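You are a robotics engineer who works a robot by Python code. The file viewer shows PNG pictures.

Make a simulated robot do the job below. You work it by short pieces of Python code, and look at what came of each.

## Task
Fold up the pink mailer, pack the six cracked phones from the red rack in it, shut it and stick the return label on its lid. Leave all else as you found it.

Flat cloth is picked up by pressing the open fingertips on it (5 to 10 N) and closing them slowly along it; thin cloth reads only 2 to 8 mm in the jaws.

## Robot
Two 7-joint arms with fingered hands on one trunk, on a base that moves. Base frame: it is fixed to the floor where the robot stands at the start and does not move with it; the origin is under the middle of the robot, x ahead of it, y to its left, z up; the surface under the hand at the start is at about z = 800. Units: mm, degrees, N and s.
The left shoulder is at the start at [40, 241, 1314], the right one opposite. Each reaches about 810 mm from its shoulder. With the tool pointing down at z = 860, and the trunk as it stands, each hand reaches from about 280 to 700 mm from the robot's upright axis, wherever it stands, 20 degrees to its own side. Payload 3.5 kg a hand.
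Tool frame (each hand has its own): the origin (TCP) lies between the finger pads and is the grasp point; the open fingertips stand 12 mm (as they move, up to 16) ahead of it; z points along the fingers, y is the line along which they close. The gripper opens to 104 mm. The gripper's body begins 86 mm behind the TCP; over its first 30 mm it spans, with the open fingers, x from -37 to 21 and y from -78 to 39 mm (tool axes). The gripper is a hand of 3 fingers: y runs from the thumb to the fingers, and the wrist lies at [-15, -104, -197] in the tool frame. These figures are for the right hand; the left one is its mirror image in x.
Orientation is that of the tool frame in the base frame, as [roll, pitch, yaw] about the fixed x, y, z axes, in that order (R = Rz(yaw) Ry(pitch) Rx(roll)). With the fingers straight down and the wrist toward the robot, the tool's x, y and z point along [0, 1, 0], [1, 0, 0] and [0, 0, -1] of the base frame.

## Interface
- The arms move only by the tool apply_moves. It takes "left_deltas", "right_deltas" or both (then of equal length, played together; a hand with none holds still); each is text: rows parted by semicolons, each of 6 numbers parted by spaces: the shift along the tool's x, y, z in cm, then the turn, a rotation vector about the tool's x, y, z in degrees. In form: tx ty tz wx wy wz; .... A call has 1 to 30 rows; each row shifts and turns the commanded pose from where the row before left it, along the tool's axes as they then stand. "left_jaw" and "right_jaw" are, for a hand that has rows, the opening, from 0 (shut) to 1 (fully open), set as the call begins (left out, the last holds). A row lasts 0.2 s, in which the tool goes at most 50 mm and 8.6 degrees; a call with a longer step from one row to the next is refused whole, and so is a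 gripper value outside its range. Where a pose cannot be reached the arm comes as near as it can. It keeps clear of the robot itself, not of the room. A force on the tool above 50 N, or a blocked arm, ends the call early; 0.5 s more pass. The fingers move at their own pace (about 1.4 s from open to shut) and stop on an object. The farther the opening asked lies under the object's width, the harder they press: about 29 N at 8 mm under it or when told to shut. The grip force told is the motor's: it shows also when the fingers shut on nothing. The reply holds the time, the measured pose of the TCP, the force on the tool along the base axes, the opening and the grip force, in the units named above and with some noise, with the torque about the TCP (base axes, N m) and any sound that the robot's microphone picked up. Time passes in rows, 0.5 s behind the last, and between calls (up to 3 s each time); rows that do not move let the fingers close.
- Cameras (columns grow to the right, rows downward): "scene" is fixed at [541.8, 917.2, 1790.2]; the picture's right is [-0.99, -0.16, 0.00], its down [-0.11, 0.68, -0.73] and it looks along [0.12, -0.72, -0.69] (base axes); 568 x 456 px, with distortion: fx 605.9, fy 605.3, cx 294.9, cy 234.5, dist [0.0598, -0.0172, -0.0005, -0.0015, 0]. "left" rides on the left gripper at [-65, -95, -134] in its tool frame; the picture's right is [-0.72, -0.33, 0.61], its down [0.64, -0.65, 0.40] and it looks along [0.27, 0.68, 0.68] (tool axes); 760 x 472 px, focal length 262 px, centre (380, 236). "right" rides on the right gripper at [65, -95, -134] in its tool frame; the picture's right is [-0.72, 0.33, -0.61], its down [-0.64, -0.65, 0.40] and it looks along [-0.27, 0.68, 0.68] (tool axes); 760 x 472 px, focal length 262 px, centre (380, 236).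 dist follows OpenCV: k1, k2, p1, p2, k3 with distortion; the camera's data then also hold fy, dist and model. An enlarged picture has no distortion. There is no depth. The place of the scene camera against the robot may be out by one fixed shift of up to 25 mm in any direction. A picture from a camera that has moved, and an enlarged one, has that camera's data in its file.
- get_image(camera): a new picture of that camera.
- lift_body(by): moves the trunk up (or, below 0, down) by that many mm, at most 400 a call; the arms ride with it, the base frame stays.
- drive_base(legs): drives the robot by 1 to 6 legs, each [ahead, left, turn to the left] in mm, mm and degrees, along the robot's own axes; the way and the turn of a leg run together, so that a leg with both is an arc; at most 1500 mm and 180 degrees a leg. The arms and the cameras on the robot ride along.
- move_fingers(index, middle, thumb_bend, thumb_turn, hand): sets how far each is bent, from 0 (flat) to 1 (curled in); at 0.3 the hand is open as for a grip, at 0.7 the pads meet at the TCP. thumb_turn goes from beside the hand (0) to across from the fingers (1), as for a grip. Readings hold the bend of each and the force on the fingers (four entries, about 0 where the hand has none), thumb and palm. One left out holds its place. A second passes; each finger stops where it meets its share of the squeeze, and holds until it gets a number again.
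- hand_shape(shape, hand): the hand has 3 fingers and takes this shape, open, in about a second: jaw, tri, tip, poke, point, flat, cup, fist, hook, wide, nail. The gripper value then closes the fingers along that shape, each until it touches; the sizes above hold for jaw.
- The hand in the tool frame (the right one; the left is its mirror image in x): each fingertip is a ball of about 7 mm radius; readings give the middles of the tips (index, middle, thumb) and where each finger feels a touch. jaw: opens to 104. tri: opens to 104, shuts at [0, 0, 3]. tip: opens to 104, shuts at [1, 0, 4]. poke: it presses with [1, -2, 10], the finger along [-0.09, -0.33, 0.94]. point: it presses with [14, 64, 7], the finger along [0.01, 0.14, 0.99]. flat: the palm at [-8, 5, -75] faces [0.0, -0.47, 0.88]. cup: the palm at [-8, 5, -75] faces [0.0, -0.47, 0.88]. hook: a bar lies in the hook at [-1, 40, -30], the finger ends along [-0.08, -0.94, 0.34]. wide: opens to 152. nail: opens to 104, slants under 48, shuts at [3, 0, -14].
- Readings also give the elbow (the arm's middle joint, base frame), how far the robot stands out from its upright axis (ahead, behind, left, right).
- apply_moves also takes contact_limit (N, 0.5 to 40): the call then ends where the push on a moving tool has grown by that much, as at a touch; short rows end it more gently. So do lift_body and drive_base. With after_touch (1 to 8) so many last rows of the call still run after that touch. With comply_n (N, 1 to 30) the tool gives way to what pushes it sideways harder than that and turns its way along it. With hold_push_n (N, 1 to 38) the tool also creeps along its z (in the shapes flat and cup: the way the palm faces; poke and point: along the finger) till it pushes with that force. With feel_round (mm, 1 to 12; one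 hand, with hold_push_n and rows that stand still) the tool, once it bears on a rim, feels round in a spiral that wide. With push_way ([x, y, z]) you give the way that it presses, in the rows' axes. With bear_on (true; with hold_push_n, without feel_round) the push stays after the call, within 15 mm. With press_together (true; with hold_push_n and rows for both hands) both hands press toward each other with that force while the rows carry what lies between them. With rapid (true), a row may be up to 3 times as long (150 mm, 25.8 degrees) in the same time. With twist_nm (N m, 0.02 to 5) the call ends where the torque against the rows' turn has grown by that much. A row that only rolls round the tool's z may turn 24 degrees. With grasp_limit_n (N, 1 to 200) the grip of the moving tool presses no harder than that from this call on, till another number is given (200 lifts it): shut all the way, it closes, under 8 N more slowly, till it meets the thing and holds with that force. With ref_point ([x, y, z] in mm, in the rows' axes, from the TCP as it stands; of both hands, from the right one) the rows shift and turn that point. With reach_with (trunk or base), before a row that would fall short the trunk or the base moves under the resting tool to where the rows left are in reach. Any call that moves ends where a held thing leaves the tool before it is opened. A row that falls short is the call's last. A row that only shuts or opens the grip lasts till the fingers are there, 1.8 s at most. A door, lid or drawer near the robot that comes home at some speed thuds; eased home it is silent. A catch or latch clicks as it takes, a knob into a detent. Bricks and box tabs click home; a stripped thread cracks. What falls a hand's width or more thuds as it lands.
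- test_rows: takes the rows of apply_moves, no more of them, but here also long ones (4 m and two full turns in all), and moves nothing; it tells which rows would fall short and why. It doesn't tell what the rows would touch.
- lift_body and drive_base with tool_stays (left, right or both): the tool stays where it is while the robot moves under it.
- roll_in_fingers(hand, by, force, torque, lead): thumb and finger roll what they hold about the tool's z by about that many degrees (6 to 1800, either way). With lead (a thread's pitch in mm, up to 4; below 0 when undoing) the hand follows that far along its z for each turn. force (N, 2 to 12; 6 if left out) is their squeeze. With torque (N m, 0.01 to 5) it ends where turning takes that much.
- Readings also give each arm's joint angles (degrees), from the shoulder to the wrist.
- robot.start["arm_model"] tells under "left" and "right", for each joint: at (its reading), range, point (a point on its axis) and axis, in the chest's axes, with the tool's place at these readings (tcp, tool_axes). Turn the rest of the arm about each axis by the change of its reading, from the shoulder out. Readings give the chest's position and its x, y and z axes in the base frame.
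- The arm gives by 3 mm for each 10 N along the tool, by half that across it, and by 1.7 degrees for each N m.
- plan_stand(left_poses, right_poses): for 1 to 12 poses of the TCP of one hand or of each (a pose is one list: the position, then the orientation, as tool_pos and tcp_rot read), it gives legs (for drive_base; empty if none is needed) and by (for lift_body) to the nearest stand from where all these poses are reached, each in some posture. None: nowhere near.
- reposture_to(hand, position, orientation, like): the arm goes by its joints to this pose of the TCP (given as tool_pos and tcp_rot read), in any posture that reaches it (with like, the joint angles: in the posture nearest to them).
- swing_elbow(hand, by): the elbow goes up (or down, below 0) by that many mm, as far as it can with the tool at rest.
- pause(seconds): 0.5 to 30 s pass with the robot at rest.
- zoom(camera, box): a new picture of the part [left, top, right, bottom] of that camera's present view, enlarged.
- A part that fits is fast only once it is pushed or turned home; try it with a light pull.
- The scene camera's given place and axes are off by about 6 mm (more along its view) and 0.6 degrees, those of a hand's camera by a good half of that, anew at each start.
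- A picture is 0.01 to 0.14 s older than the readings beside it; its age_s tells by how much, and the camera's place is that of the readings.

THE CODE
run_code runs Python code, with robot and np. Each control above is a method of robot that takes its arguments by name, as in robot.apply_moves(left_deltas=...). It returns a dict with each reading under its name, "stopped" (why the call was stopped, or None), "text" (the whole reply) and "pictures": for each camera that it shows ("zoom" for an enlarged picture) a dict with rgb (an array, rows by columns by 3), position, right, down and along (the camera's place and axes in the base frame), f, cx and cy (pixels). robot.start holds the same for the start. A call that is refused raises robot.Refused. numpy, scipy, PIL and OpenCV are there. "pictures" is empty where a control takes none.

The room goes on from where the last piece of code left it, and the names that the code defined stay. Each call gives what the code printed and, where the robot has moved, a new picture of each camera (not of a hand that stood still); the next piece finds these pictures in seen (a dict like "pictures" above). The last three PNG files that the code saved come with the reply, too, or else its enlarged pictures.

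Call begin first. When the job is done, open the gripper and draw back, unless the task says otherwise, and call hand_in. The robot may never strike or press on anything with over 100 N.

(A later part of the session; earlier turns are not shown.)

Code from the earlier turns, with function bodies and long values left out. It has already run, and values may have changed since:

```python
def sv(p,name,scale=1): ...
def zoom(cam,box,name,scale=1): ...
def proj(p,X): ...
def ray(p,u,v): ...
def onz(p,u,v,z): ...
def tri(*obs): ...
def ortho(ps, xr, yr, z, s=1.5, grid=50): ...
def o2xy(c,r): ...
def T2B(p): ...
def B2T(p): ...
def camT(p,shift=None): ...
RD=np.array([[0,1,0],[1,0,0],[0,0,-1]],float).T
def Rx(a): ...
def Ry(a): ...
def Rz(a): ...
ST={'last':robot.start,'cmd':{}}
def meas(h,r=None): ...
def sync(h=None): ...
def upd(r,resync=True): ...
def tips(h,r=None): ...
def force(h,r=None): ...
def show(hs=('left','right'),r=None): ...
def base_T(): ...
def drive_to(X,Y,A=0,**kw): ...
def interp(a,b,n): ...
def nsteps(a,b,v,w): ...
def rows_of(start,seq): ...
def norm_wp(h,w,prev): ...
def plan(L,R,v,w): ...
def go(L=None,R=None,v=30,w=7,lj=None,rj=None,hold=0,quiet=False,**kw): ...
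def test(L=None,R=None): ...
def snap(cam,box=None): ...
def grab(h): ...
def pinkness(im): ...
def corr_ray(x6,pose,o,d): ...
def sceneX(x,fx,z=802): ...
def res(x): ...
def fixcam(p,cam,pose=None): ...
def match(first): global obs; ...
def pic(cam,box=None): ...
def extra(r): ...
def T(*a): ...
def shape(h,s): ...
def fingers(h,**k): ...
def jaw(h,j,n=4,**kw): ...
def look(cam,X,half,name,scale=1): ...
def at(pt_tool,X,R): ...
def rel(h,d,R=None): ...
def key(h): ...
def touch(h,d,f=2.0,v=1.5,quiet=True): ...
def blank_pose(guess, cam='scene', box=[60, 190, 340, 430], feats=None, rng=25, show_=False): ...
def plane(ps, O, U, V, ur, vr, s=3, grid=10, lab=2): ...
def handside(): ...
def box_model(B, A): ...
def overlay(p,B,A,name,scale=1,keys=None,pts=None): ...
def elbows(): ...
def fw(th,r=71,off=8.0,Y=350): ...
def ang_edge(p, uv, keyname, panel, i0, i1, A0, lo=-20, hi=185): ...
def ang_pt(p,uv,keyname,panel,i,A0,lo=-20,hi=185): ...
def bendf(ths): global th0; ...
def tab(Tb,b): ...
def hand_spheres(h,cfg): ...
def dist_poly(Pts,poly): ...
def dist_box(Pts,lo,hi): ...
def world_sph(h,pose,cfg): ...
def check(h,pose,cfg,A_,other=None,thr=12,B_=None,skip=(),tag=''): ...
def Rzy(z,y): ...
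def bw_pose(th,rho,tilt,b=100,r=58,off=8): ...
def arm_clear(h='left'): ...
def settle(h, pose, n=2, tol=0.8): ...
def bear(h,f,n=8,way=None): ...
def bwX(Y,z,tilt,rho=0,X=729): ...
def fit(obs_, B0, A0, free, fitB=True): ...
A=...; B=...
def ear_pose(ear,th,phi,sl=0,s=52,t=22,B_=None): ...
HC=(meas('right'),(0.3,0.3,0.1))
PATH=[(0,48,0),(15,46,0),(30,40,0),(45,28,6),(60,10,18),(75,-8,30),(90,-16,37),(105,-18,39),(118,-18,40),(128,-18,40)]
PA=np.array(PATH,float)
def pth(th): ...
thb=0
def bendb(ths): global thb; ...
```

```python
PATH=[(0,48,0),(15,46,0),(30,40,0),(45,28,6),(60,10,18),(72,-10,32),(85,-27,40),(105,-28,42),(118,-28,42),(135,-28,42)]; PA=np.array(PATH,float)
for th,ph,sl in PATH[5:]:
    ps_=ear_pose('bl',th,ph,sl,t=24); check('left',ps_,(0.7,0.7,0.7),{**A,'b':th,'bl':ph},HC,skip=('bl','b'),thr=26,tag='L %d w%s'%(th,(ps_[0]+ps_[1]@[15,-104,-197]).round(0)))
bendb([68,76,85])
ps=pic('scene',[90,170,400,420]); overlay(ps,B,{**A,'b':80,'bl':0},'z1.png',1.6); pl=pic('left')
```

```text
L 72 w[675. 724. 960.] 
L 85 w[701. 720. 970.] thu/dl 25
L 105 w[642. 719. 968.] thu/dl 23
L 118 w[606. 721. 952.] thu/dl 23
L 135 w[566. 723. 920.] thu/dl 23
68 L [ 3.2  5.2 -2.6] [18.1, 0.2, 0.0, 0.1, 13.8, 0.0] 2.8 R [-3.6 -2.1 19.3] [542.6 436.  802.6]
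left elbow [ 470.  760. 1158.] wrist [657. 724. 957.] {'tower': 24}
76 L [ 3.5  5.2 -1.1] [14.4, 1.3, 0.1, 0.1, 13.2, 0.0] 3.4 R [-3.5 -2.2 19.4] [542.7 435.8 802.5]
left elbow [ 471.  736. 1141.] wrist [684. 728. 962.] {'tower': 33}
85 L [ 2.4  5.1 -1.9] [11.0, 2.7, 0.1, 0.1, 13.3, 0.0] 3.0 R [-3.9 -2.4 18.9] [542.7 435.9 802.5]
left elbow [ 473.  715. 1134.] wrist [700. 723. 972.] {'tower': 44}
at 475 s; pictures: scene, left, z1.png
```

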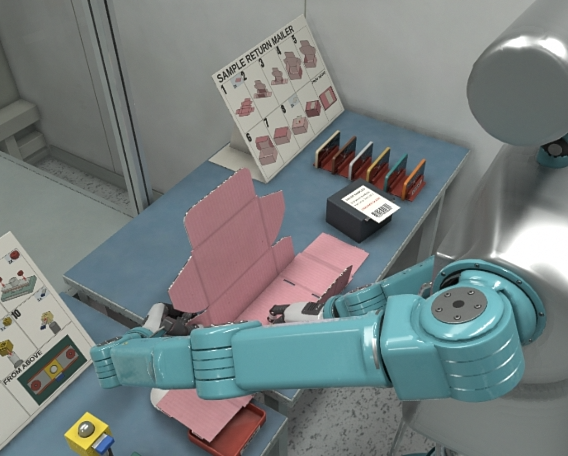

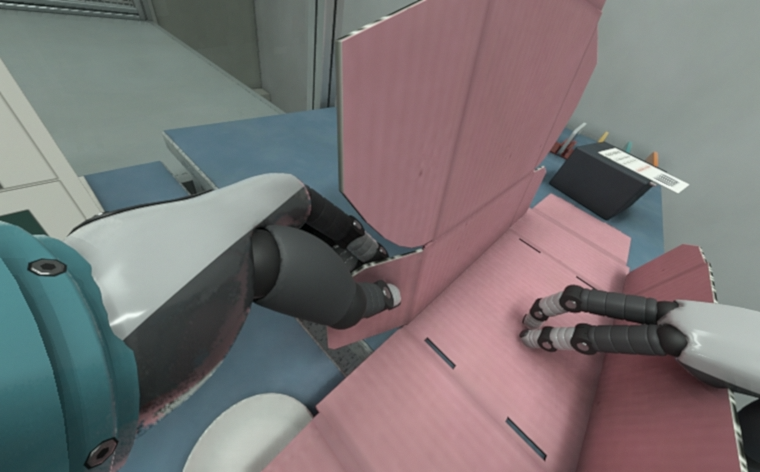

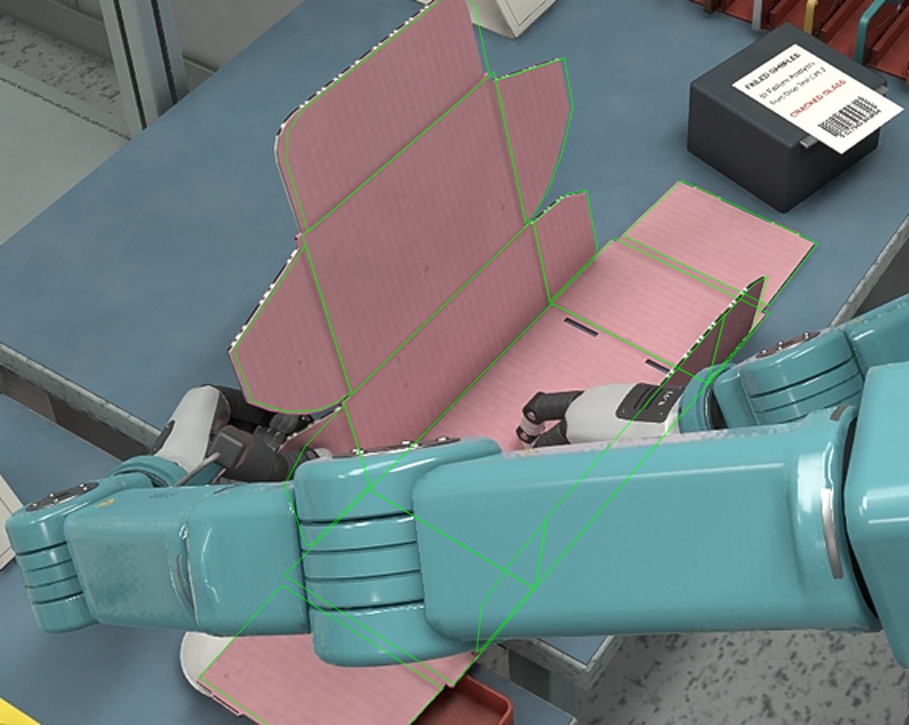

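```python
def pth(th): return ear_pose('bl',th,np.interp(th,PA[:,0],PA[:,1]),np.interp(th,PA[:,0],PA[:,2]),t=np.interp(th,[85,95],[24,26.5]))
bendb([95,105,115,123])
ps=pic('scene',[150,170,430,400]); overlay(ps,B,{**A,'b':117,'bl':-15},'z1.png',1.8); pl=pic('left'); overlay(pl,B,{**A,'b':117,'bl':-15},'z2.png',1.3);
```

```text
95 L [ 2.   2.8 -2. ] [11.1, 2.4, 0.1, 0.0, 12.7, 0.0] 3.5 R [-2.9 -2.4 20.3] [542.6 435.8 802.4]
left elbow [ 465.  765. 1151.] wrist [676. 723. 972.] {'tower': 21}
105 L [ 3.6  3.9 -0.7] [10.3, 2.3, 0.0, 0.1, 12.2, 0.1] 1.9 R [-4.1 -1.9 20. ] [542.5 435.8 802.4]
left elbow [ 443.  794. 1149.] wrist [646. 723. 969.] {'tower': 13}
115 L [0.9 4.9 1.2] [10.0, 2.6, 0.1, 0.0, 12.5, 0.0] 1.8 R [-2.7 -1.9 19.3] [542.5 435.8 802.4]
left elbow [ 420.  812. 1135.] wrist [617. 723. 960.] {'tower': 16}
123 L [1.3 3.8 0.8] [10.2, 2.5, 0.1, 0.1, 12.3, 0.1] 1.8 R [-3.5 -2.6 19.1] [542.5 435.8 802.4]
left elbow [ 398.  825. 1118.] wrist [596. 725. 947.] {'tbase': 87, 'tower': 21}
at 481 s; pictures: scene, left, z1.png, z2.png
```

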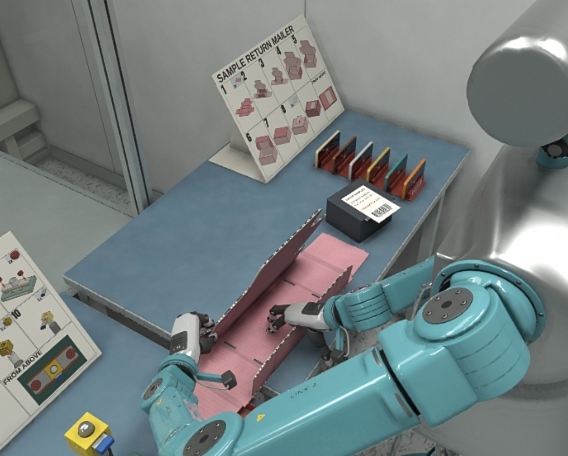

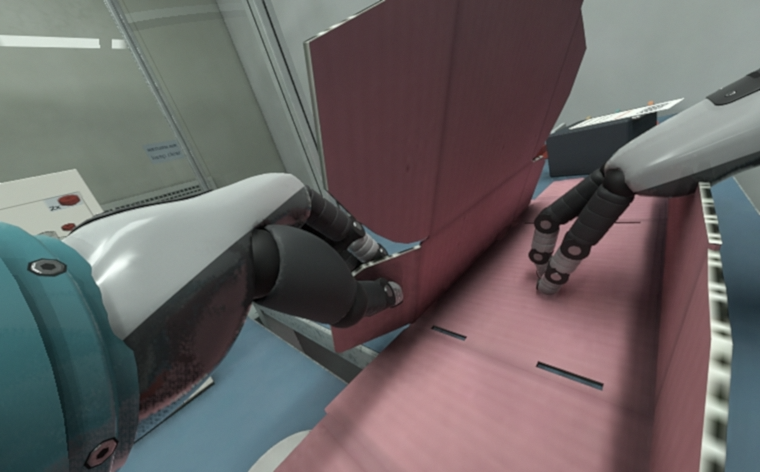

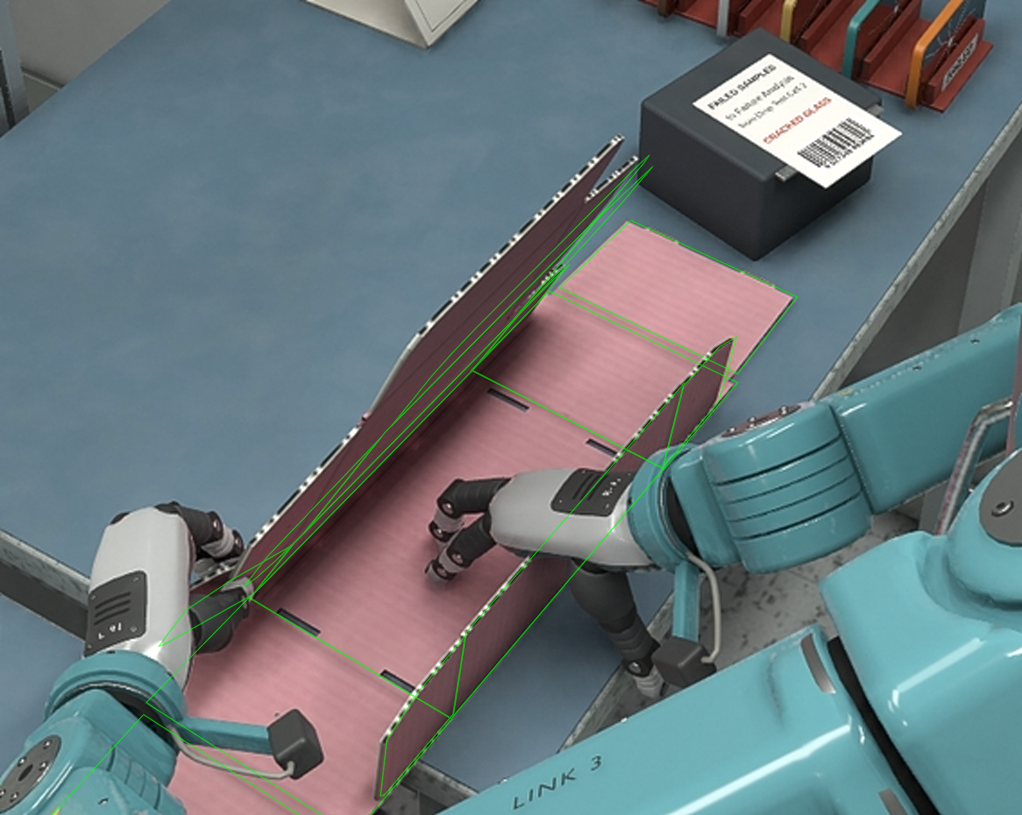

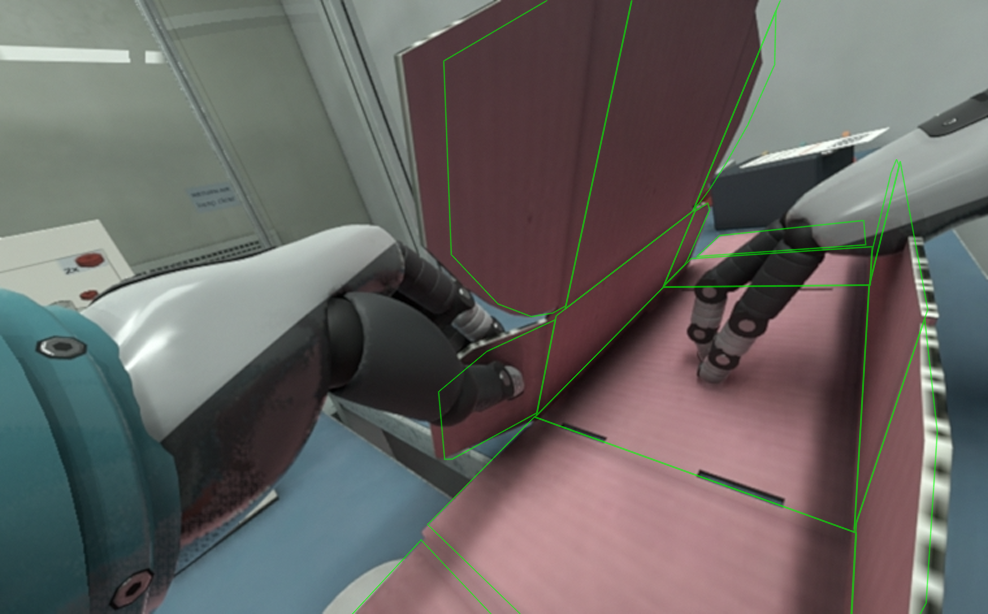

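```python
B1,A1=fit([(pl,1.3,402,55,'dl',5),(pl,1.3,550,317,'b',2),(ps,1.8,637,158,'dr',5),(ps,1.8,362,415,'lid',2),(ps,1.8,560,266,'br',3)],B,{**A,'b':114,'bl':-15,'lid':0},['b','lid'],fitB=False)
bendb([129,135])
ps=pic('scene',[150,170,430,400]); pl=pic('left')
sv(np.hstack([overlay(ps,B,{**A,'b':126,'bl':-15},None,1),overlay(pl,B,{**A,'b':126,'bl':-15},None,1)[:453]]),'z1.png')
```

```text
B [608.5 404.3  -2.6] {'b': 114.9, 'lid': -2.3} res [1.7 2.2 2.4 1.7 4.4]
129 L [1.7 4.8 0.9] [9.8, 2.7, 0.0, 0.0, 12.8, 0.1] 1.8 R [-3.8 -2.4 19. ] [542.5 435.8 802.4]
left elbow [ 385.  827. 1100.] wrist [583. 726. 937.] {'tbase': 77, 'tower': 26}
135 L [1.5 5.1 0.9] [10.2, 2.8, 0.0, 0.1, 12.6, 0.0] 1.8 R [-3.6 -3.3 19.6] [542.5 435.8 802.4]
left elbow [ 374.  829. 1090.] wrist [569. 727. 922.] {'tray': 80, 'tbase': 63, 'tower': 30}
at 483 s; pictures: scene, left, z1.png
```

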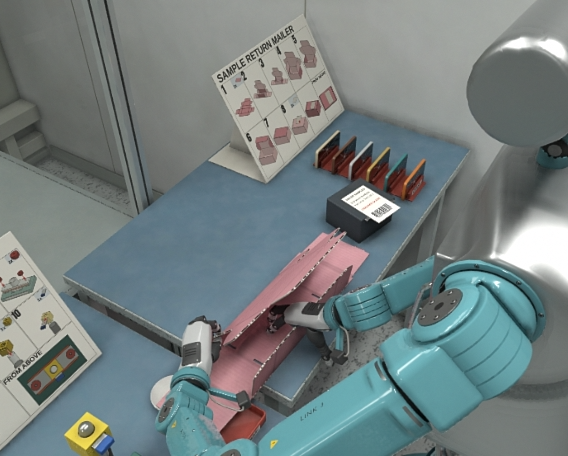

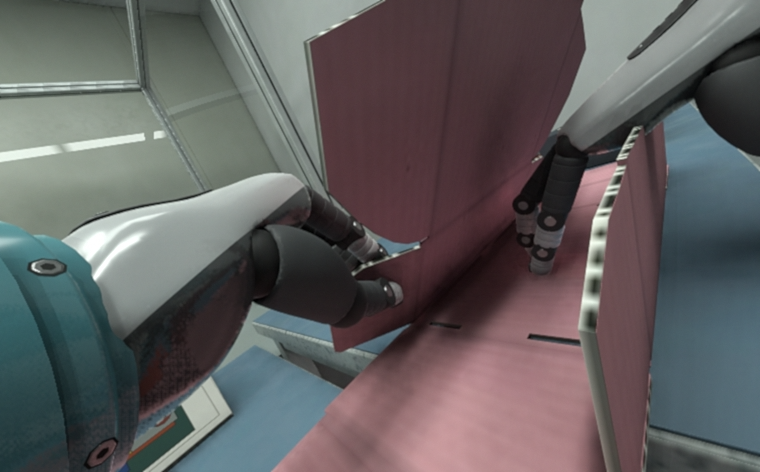

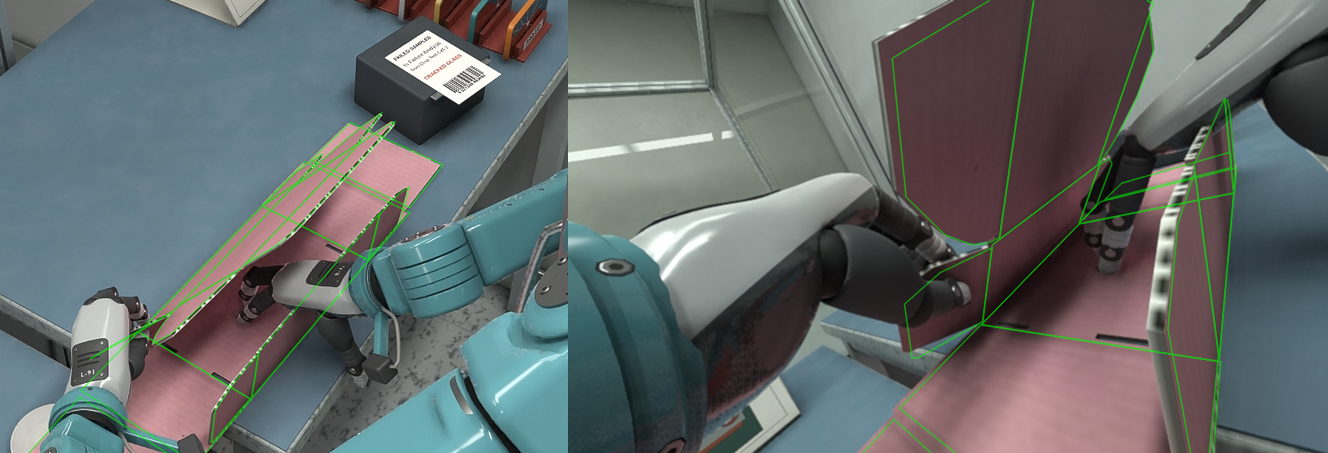

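```python
for th,ph in [(125,-20),(112,-10),(100,0),(91,10)]:
    go(L=ear_pose('bl',th,ph,42,t=26.5),v=5,w=3,hold=2,quiet=True); print(th,force('left').round(1)); arm_clear()
go(L=(None,None),lj=0.25,hold=5,quiet=True); show('left')
p,R=ST['cmd']['left']; go(L=p-R[:,2]*65,v=8,quiet=True); arm_clear()
ps=pic('scene',[150,150,440,400]); pl=pic('left')
overlay(ps,B,{**A,'b':89,'bl':15},'z1.png',1.8); overlay(pl,B,{**A,'b':89,'bl':15},'z2.png',1.3);
```

```text
125 [1.1 3.7 1.2]
left elbow [ 368.  831. 1092.] wrist [567. 723. 926.] {'tray': 84, 'tbase': 68, 'tower': 34}
112 [1.  3.  0.5]
left elbow [ 372.  836. 1098.] wrist [564. 713. 940.] {'tbase': 84, 'tower': 41}
100 [1.6 2.6 0.7]
left elbow [ 368.  837. 1102.] wrist [561. 697. 957.] {'tower': 53}
91 [ 0.3  1.5 -0.2]
left elbow [ 350.  835. 1078.] wrist [555. 677. 975.] {'tower': 70}
L p [679.8 533.9 856.5] z [ 0.11 -0.74 -0.67] y [0.99 0.13 0.02] F [-0.8 -0.1 -0.8] w 23.3 gf 0.1 ff [0.0, 0.1, 0.1, 0.0, 0.1, 0.1]
  stop: None ['right_still pressing with: 21', 'right_touch: [[6.5, 59.2, 7.6], [-10.9, 66.8, 9.3], -]']
left elbow [ 340.  873. 1127.] wrist [ 547.  724. 1018.] {'tower': 39}
at 494 s; pictures: scene, left, z1.png, z2.png
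```

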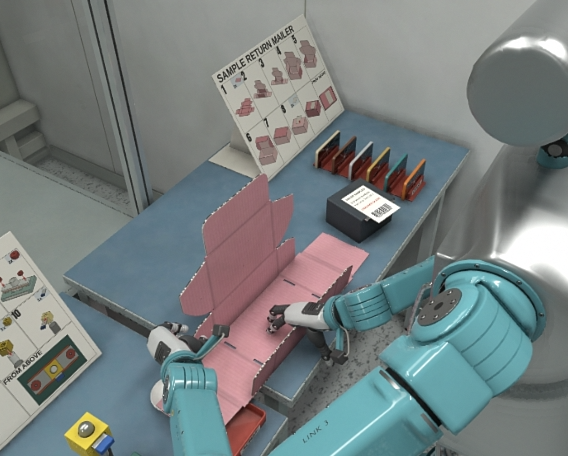

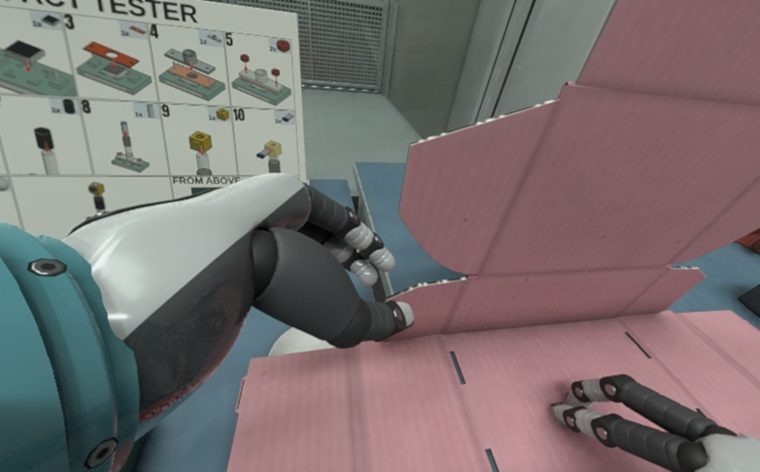

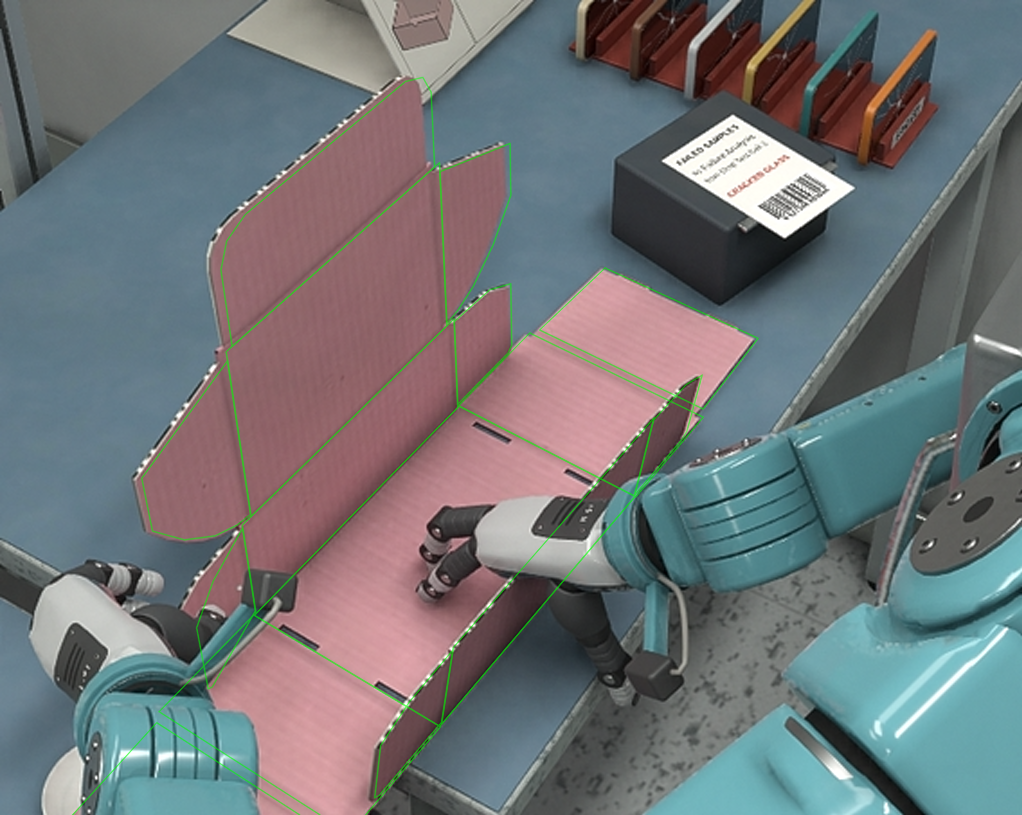

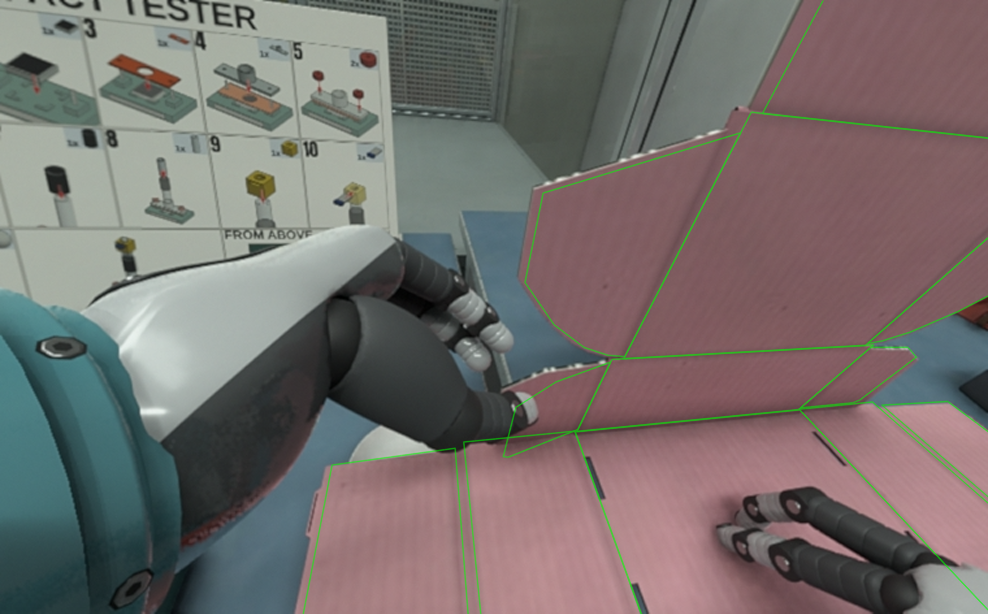

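```python
B,A=fit([(pl,1.3,535,189,'dl',5),(pl,1.3,737,108,'lid',2),(ps,1.8,503,144,'dr',5),(ps,1.8,217,350,'lid',2),(ps,1.8,134,478,'dl',5),(ps,1.8,506,286,'br',3),(ps,1.8,458,406,'base',1),(pl,1.3,577,432,'base',2),(ps,1.8,754,338,'ir',1),(ps,1.8,603,269,'ir',2),(ps,1.8,698,378,'fr',3),(ps,1.8,377,744,'fl',3),(pl,1.3,331,465,'il',2)],B,{**A,'b':87,'bl':0,'lid':0},['b','lid','f'])
PK={'left':np.array([-1.6,0.3,3.4]),'right':np.array([1.6,0.3,3.4])}; CPK=(0.72,0.95,'poke')
def ear_push(h,ear,phi,yaw=0,sl=40,r=53,s=32,off=8.5,A_=None):
    P,F=box_model(B,{**(A_ or A),ear:phi}); o,e,ne,d=F[ear]; sg=1 if ear[1]=='l' else -1
    R=Rz(B[2]+sg*yaw)@Rzy([0,-sg*np.cos(np.radians(sl)),-np.sin(np.radians(sl))],[1,0,0])
    return at(PK[h],o+d*s+e*r-ne*off,R)
HC=(meas('right'),(0.3,0.3,0.1))
for ph in (-10,0,30,60,90,110,126):
    ps_=ear_push('left','bl',ph,yaw=0,sl=38); check('left',ps_,CPK,{**A,'bl':ph},HC,thr=12,tag='bl %d w%s'%(ph,(ps_[0]+ps_[1]@[15,-104,-197]).round(0)))
for ph in (-10,0,30,60,90,110,126):
    ps_=ear_push('left','fl',ph,yaw=np.interp(ph,[0,60,100],[25,10,-12]),sl=38); check('left',ps_,CPK,{**A,'bl':88,'fl':ph},HC,thr=12,tag='fl %d w%s'%(ph,(ps_[0]+ps_[1]@[15,-104,-197]).round(0)))
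```

```text
B [608.7 405.9  -2.6] {'b': 88.1, 'lid': -0.5, 'f': 83.9} res [0.5 0.6 1.3 0.2 0.6 1.8 0.9 3.3 1.6 0.4 2.1 1.  1.3]
bl -10 w[608. 731. 943.] ind/bl 4; thu/bl 8
bl 0 w[599. 734. 943.] ind/bl 4; thu/bl 8
bl 30 w[571. 732. 944.] ind/bl 4; thu/bl 10
bl 60 w[548. 717. 945.] ind/bl 2
bl 90 w[536. 692. 945.] ind/bl 0
bl 110 w[535. 673. 945.] ind/bl -1
bl 126 w[539. 659. 945.] mid/b 11; ind/bl -2; mid/bl 9
fl -10 w[364. 682. 941.] ind/fl -8
fl 0 w[373. 684. 942.] ind/fl -7
fl 30 w[417. 700. 945.] ind/fl -3
fl 60 w[457. 700. 948.] ind/fl -1
fl 90 w[516. 704. 949.] ind/fl -0
fl 110 w[533. 692. 949.] ind/fl 1; ind/bl -0; mid/bl 6
fl 126 w[527. 678. 948.] ind/fl 2; thu/fl 12; ind/bl -2; mid/bl -8
at 494 s; pictures: none, as the robot has not moved
```

```python
def sweep(h,ear,phis,yawf,sl=38,v=6,**k):
    r=go(**{key(h):[ear_push(h,ear,p,yaw=yawf(p),sl=sl,**k) for p in phis]},v=v,w=4,hold=2,quiet=True)
    print(ear,phis[-1],force(h).round(1),ST['last'][h+'_finger forces'],[l for l in extra(r) if l.startswith(h)]); return r
yf=lambda p: float(np.interp(p,[0,60,100],[30,12,-8]))
p,R=ST['cmd']['left']; go(L=p+[-20,10,35],v=12,quiet=True)
shape('left','poke')
s0=ear_push('left','fl',-22,yaw=30,sl=38)
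go(L=[(np.array([560,585,935]),ST['cmd']['left'][1]),(s0[0]+[0,0,90],s0[1])],v=15,quiet=True); arm_clear()
go(L=s0,v=12,quiet=True); settle('left',s0); arm_clear()
sweep('left','fl',list(range(-15,46,10)),yf)
sweep('left','fl',list(range(50,91,10)),yf); arm_clear()
sweep('left','fl',[98,106,114,120,125],yf); arm_clear()
a=overlay(pic('scene',[190,290,330,410]),B,{**A,'fl':125},None,1)
sweep('left','fl',[115,105,95,85,75,65],yf)
b=overlay(pic('scene',[190,290,330,410]),B,{**A,'fl':88},None,1); sv(np.hstack([a,b]),'z1.png')
pl=pic('left'); overlay(pl,B,{**A,'fl':88},'z2.png',1.3);
```

```text
left elbow [ 161.  865. 1074.] wrist [ 347.  661. 1033.] {}
left elbow [ 135.  821. 1039.] wrist [345. 664. 938.] {}
fl 45 [-1.9 -0.1 -0.1] [1.2, 0.1, 0.1, 0.0, 0.0, 0.0] ['left_touch: [[-3.7, 7.7, 12.2], -, -]']
fl 90 [-0.2  0.3 -0.1] [0.8, 0.0, 0.0, 0.1, 0.1, 0.1] ['left_touch: [[-4.5, 4.1, 11.3], -, -]']
left elbow [ 341.  863. 1102.] wrist [505. 699. 947.] {'tower': 81}
fl 125 [ 1.4  1.4 -0.3] [1.2, 0.0, 0.0, 0.0, 0.0, 0.0] ['left_touch: [[-5.1, -3.6, 7.6], -, -]']
left elbow [ 366.  849. 1109.] wrist [516. 675. 947.] {'tower': 85}
fl 65 [ 0.5 -0.4  0.3] [0.0, 0.1, 0.1, 0.0, 0.1, 0.0] []
at 516 s; pictures: scene, left, z1.png, z2.png
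```

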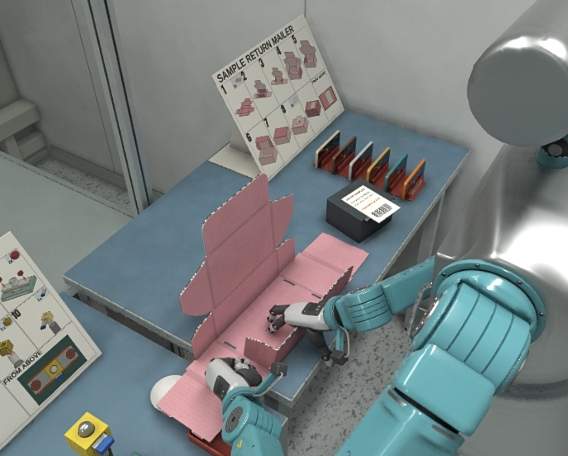

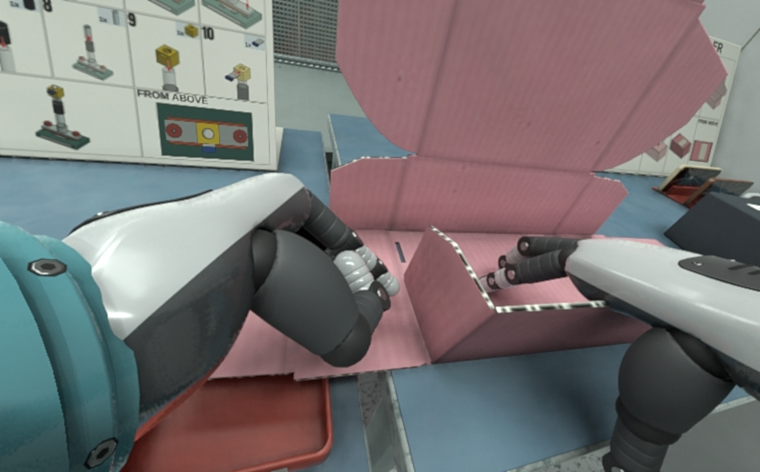

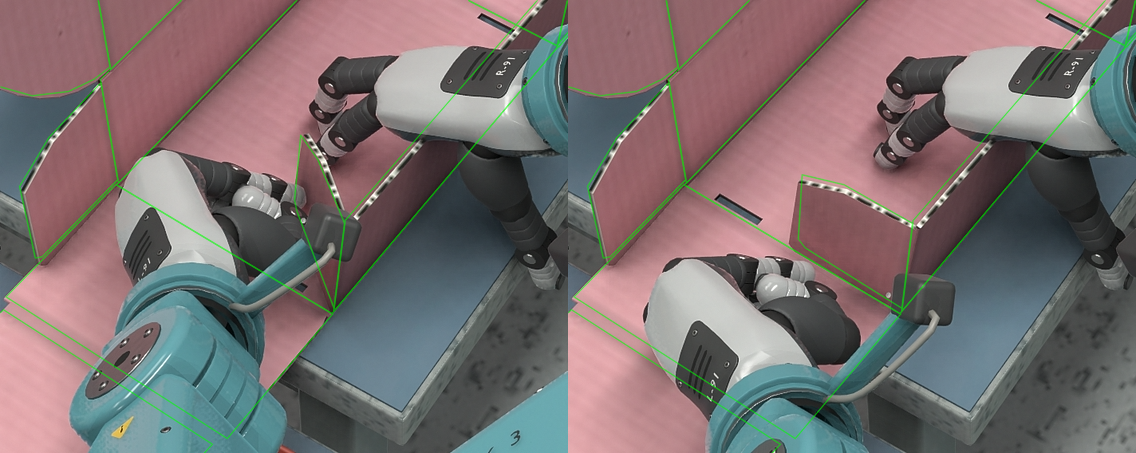

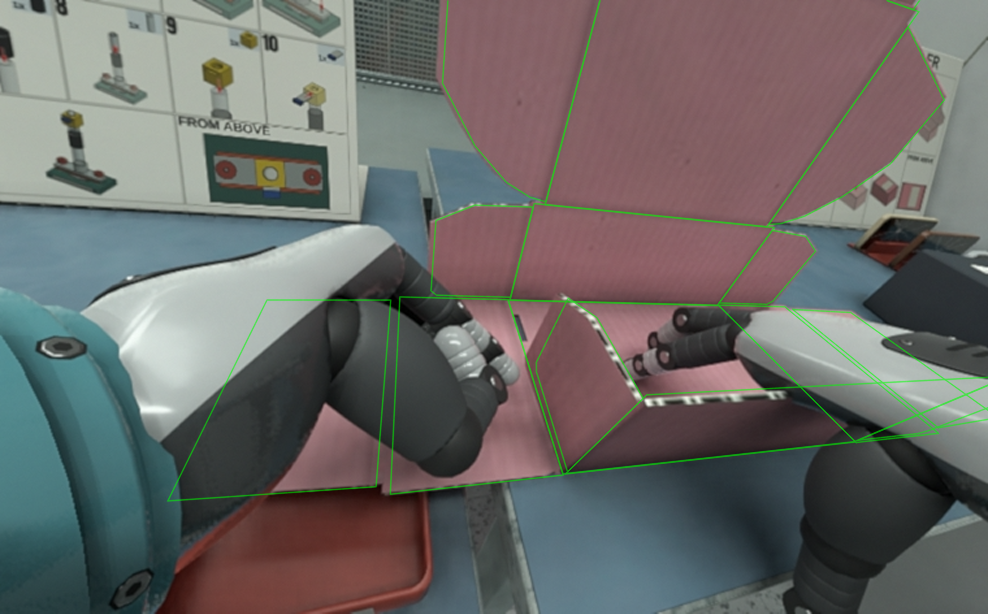

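```python
A['fl']=87
yb=lambda p: float(np.interp(p,[0,60,126],[10,0,-12]))
s0=ear_push('left','bl',-8,yaw=12,sl=40,r=80,s=36); s1=ear_push('left','bl',-6,yaw=10,sl=38,r=55)
for ps_,ph in ((s0,0),(s1,0),(ear_push('left','bl',100,yaw=yb(100),sl=38),100),(ear_push('left','bl',126,yaw=yb(126),sl=38),126)):
    check('left',ps_,CPK,{**A,'bl':ph},HC,thr=14,tag='bl %d w%s'%(ph,(ps_[0]+ps_[1]@[15,-104,-197]).round(0)))
go(L=[(np.array([600,590,840]),s0[1])],v=10,quiet=True); arm_clear()
go(L=[(np.array([660,592,840]),s0[1])],v=10,quiet=True); arm_clear()
go(L=s0,v=8,quiet=True); settle('left',s0)
if arm_clear()>8:
    go(L=s1,v=5); arm_clear()
    sweep('left','bl',[0,10,20,30,40],yb); arm_clear()
    sweep('left','bl',list(range(50,91,10)),yb); arm_clear()
    sweep('left','bl',[98,106,114,120,126],yb); arm_clear()
    a=overlay(pic('scene',[160,270,300,390]),B,{**A,'bl':126},None,1)
    sweep('left','bl',[115,105,95,85,75,65],yb)
    b=overlay(pic('scene',[160,270,300,390]),B,{**A,'bl':88},None,1); sv(np.hstack([a,b]),'z1.png')
    pl=pic('left'); overlay(pl,B,{**A,'bl':88},'z2.png',1.3);
```

```text
bl 0 w[578. 730. 952.] 
bl 0 w[576. 715. 943.] ind/bl 10; thu/bl 5
bl 100 w[557. 694. 945.] thu/fl 14; ind/bl -1
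bl 126 w[577. 675. 945.] thu/fl 5; ind/b 10; mid/b 2; ind/bl -3; mid/bl -0; ind/dl 2; pal/dl 3
left elbow [ 281.  874. 1091.] wrist [470. 730. 953.] {'tower': 83}
left elbow [ 334.  860. 1102.] wrist [530. 731. 954.] {'tower': 44}
left elbow [ 375.  839. 1112.] wrist [579. 728. 955.] {'tower': 24}
L p [701.3 562.8 834.3] z [ 0.1  -0.78 -0.62] y [ 0.99  0.13 -0.  ] F [-0.6  0.4  0.8] w 0.0 gf 0.0 ff [0.0, 0.0, 0.0, 0.0, 0.1, 0.1]
  stop: None ['right_still pressing with: 21', 'right_touch: [[5.6, 58.3, 8.4], [-10.4, 68.3, 8.9], -]']
left elbow [ 378.  832. 1101.] wrist [577. 712. 945.] {'tbase': 89, 'tower': 37}
bl 40 [ 0.3  0.2 -0.5] [1.0, 0.1, 0.1, 0.0, 0.1, 0.0] ['left_touch: [[-5.6, -6.9, 4.9], -, -]']
left elbow [ 368.  848. 1111.] wrist [553. 719. 948.] {'tower': 41}
bl 90 [-0.4  1.2  0.6] [1.0, 0.0, 0.1, 0.0, 0.0, 0.0] ['left_touch: [[-4.6, -0.4, 9.6], -, -]']
left elbow [ 384.  844. 1120.] wrist [552. 698. 948.] {'tower': 52}
bl 126 [-0.6  2.9  0. ] [0.6, 2.0, 0.0, 0.1, 0.0, 0.0] ['left_touch: [[-5.8, 2.2, 11.3], [7.8, 38.2, -24.9], -]']
left elbow [ 413.  813. 1123.] wrist [577. 674. 946.] {'tower': 55}
bl 65 [-0.1 -1.   0.1] [0.0, 0.0, 0.0, 0.0, 0.0, 0.0] []
at 537 s; pictures: scene, left, z1.png, z2.png
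```

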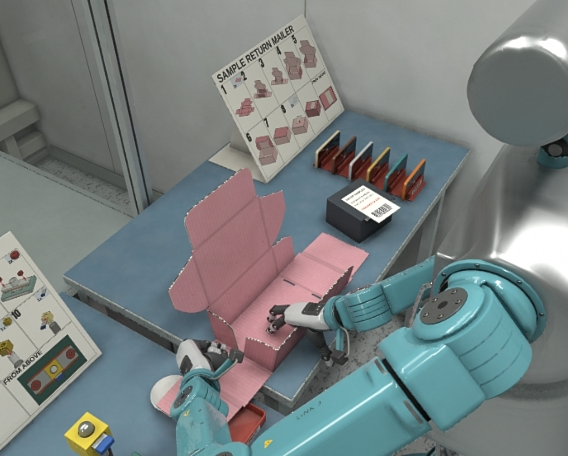

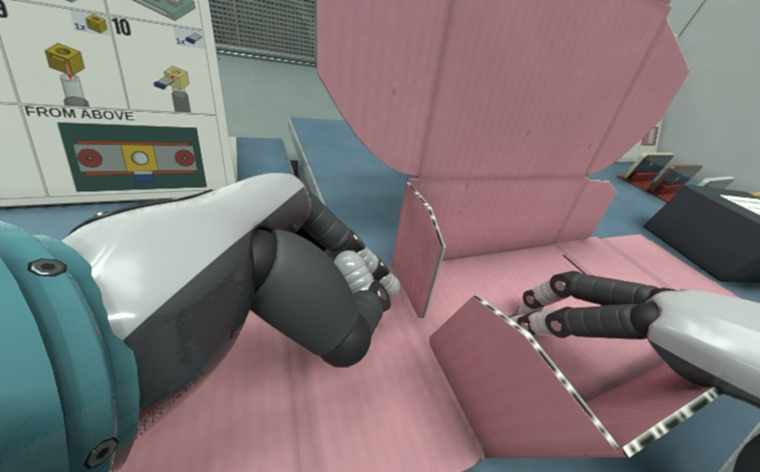

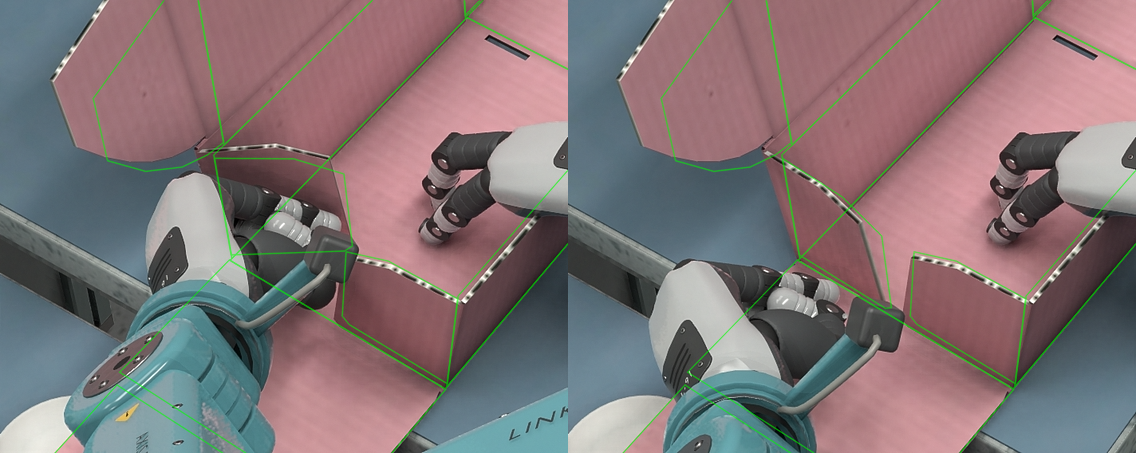

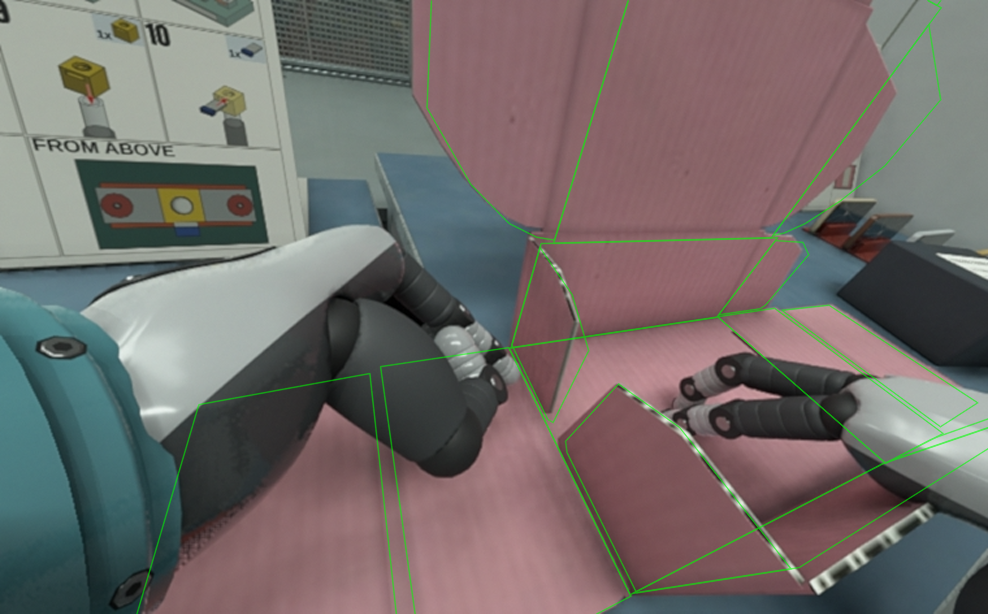

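```python
A.update({'bl':89,'b':79})
p,R=ST['cmd']['left']; go(L=p+[-25,15,110],v=15,quiet=True); arm_clear()
sync('right'); go(R=rel('right',[0,0,12]),v=4,quiet=True); go(R=rel('right',[0,0,105]),v=20,quiet=True)
go(R=([500,235,960],Rz(0)@RD),quiet=True)
shape('left','jaw'); fingers('left',thumb_bend=0.1)
HL=at([0,59,3.5],[606,400,809],Rz(B[2])@Ry(3)@RD)
check('left',HL,(0.3,0.3,0.1),{**A,'f':92},thr=15,tag='HL')
go(L=[(np.array([520,500,960]),Rz(-10)@RD),(HL[0]+[0,0,130],HL[1])],v=20,quiet=True); arm_clear()
pl=pic('left'); pr=pic('right'); ps=pic('scene',[150,150,440,400])
overlay(pr,B,A,'z1.png',1.3); overlay(ps,B,A,'z2.png',1.8);
```

```text
left elbow [ 356.  897. 1199.] wrist [ 524.  726. 1058.] {'tower': 48}
R p [542.3 435.6 804.2] z [ 0.14  0.   -0.99] y [ 0.99 -0.01  0.14] F [0.7 0.2 3. ] w 119.1 gf 2.0 ff [0.0, 3.0, 0.0, 0.0, 0.1, 0.0]
  stop: stopped in row 3 (right hand): the held thing left the tool; the commanded pose is now the measured one ['right_touch: [-, [-10.4, 64.7, 11.1], -]']
!! off right 23.2 0.6
HL ind/base 0; mid/base -0; thu/f 10; ind/table 2; mid/table 2
left elbow [ 512.  677. 1243.] wrist [ 459.  418. 1150.] {}
at 549 s; pictures: scene, right, left, z1.png, z2.png
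```

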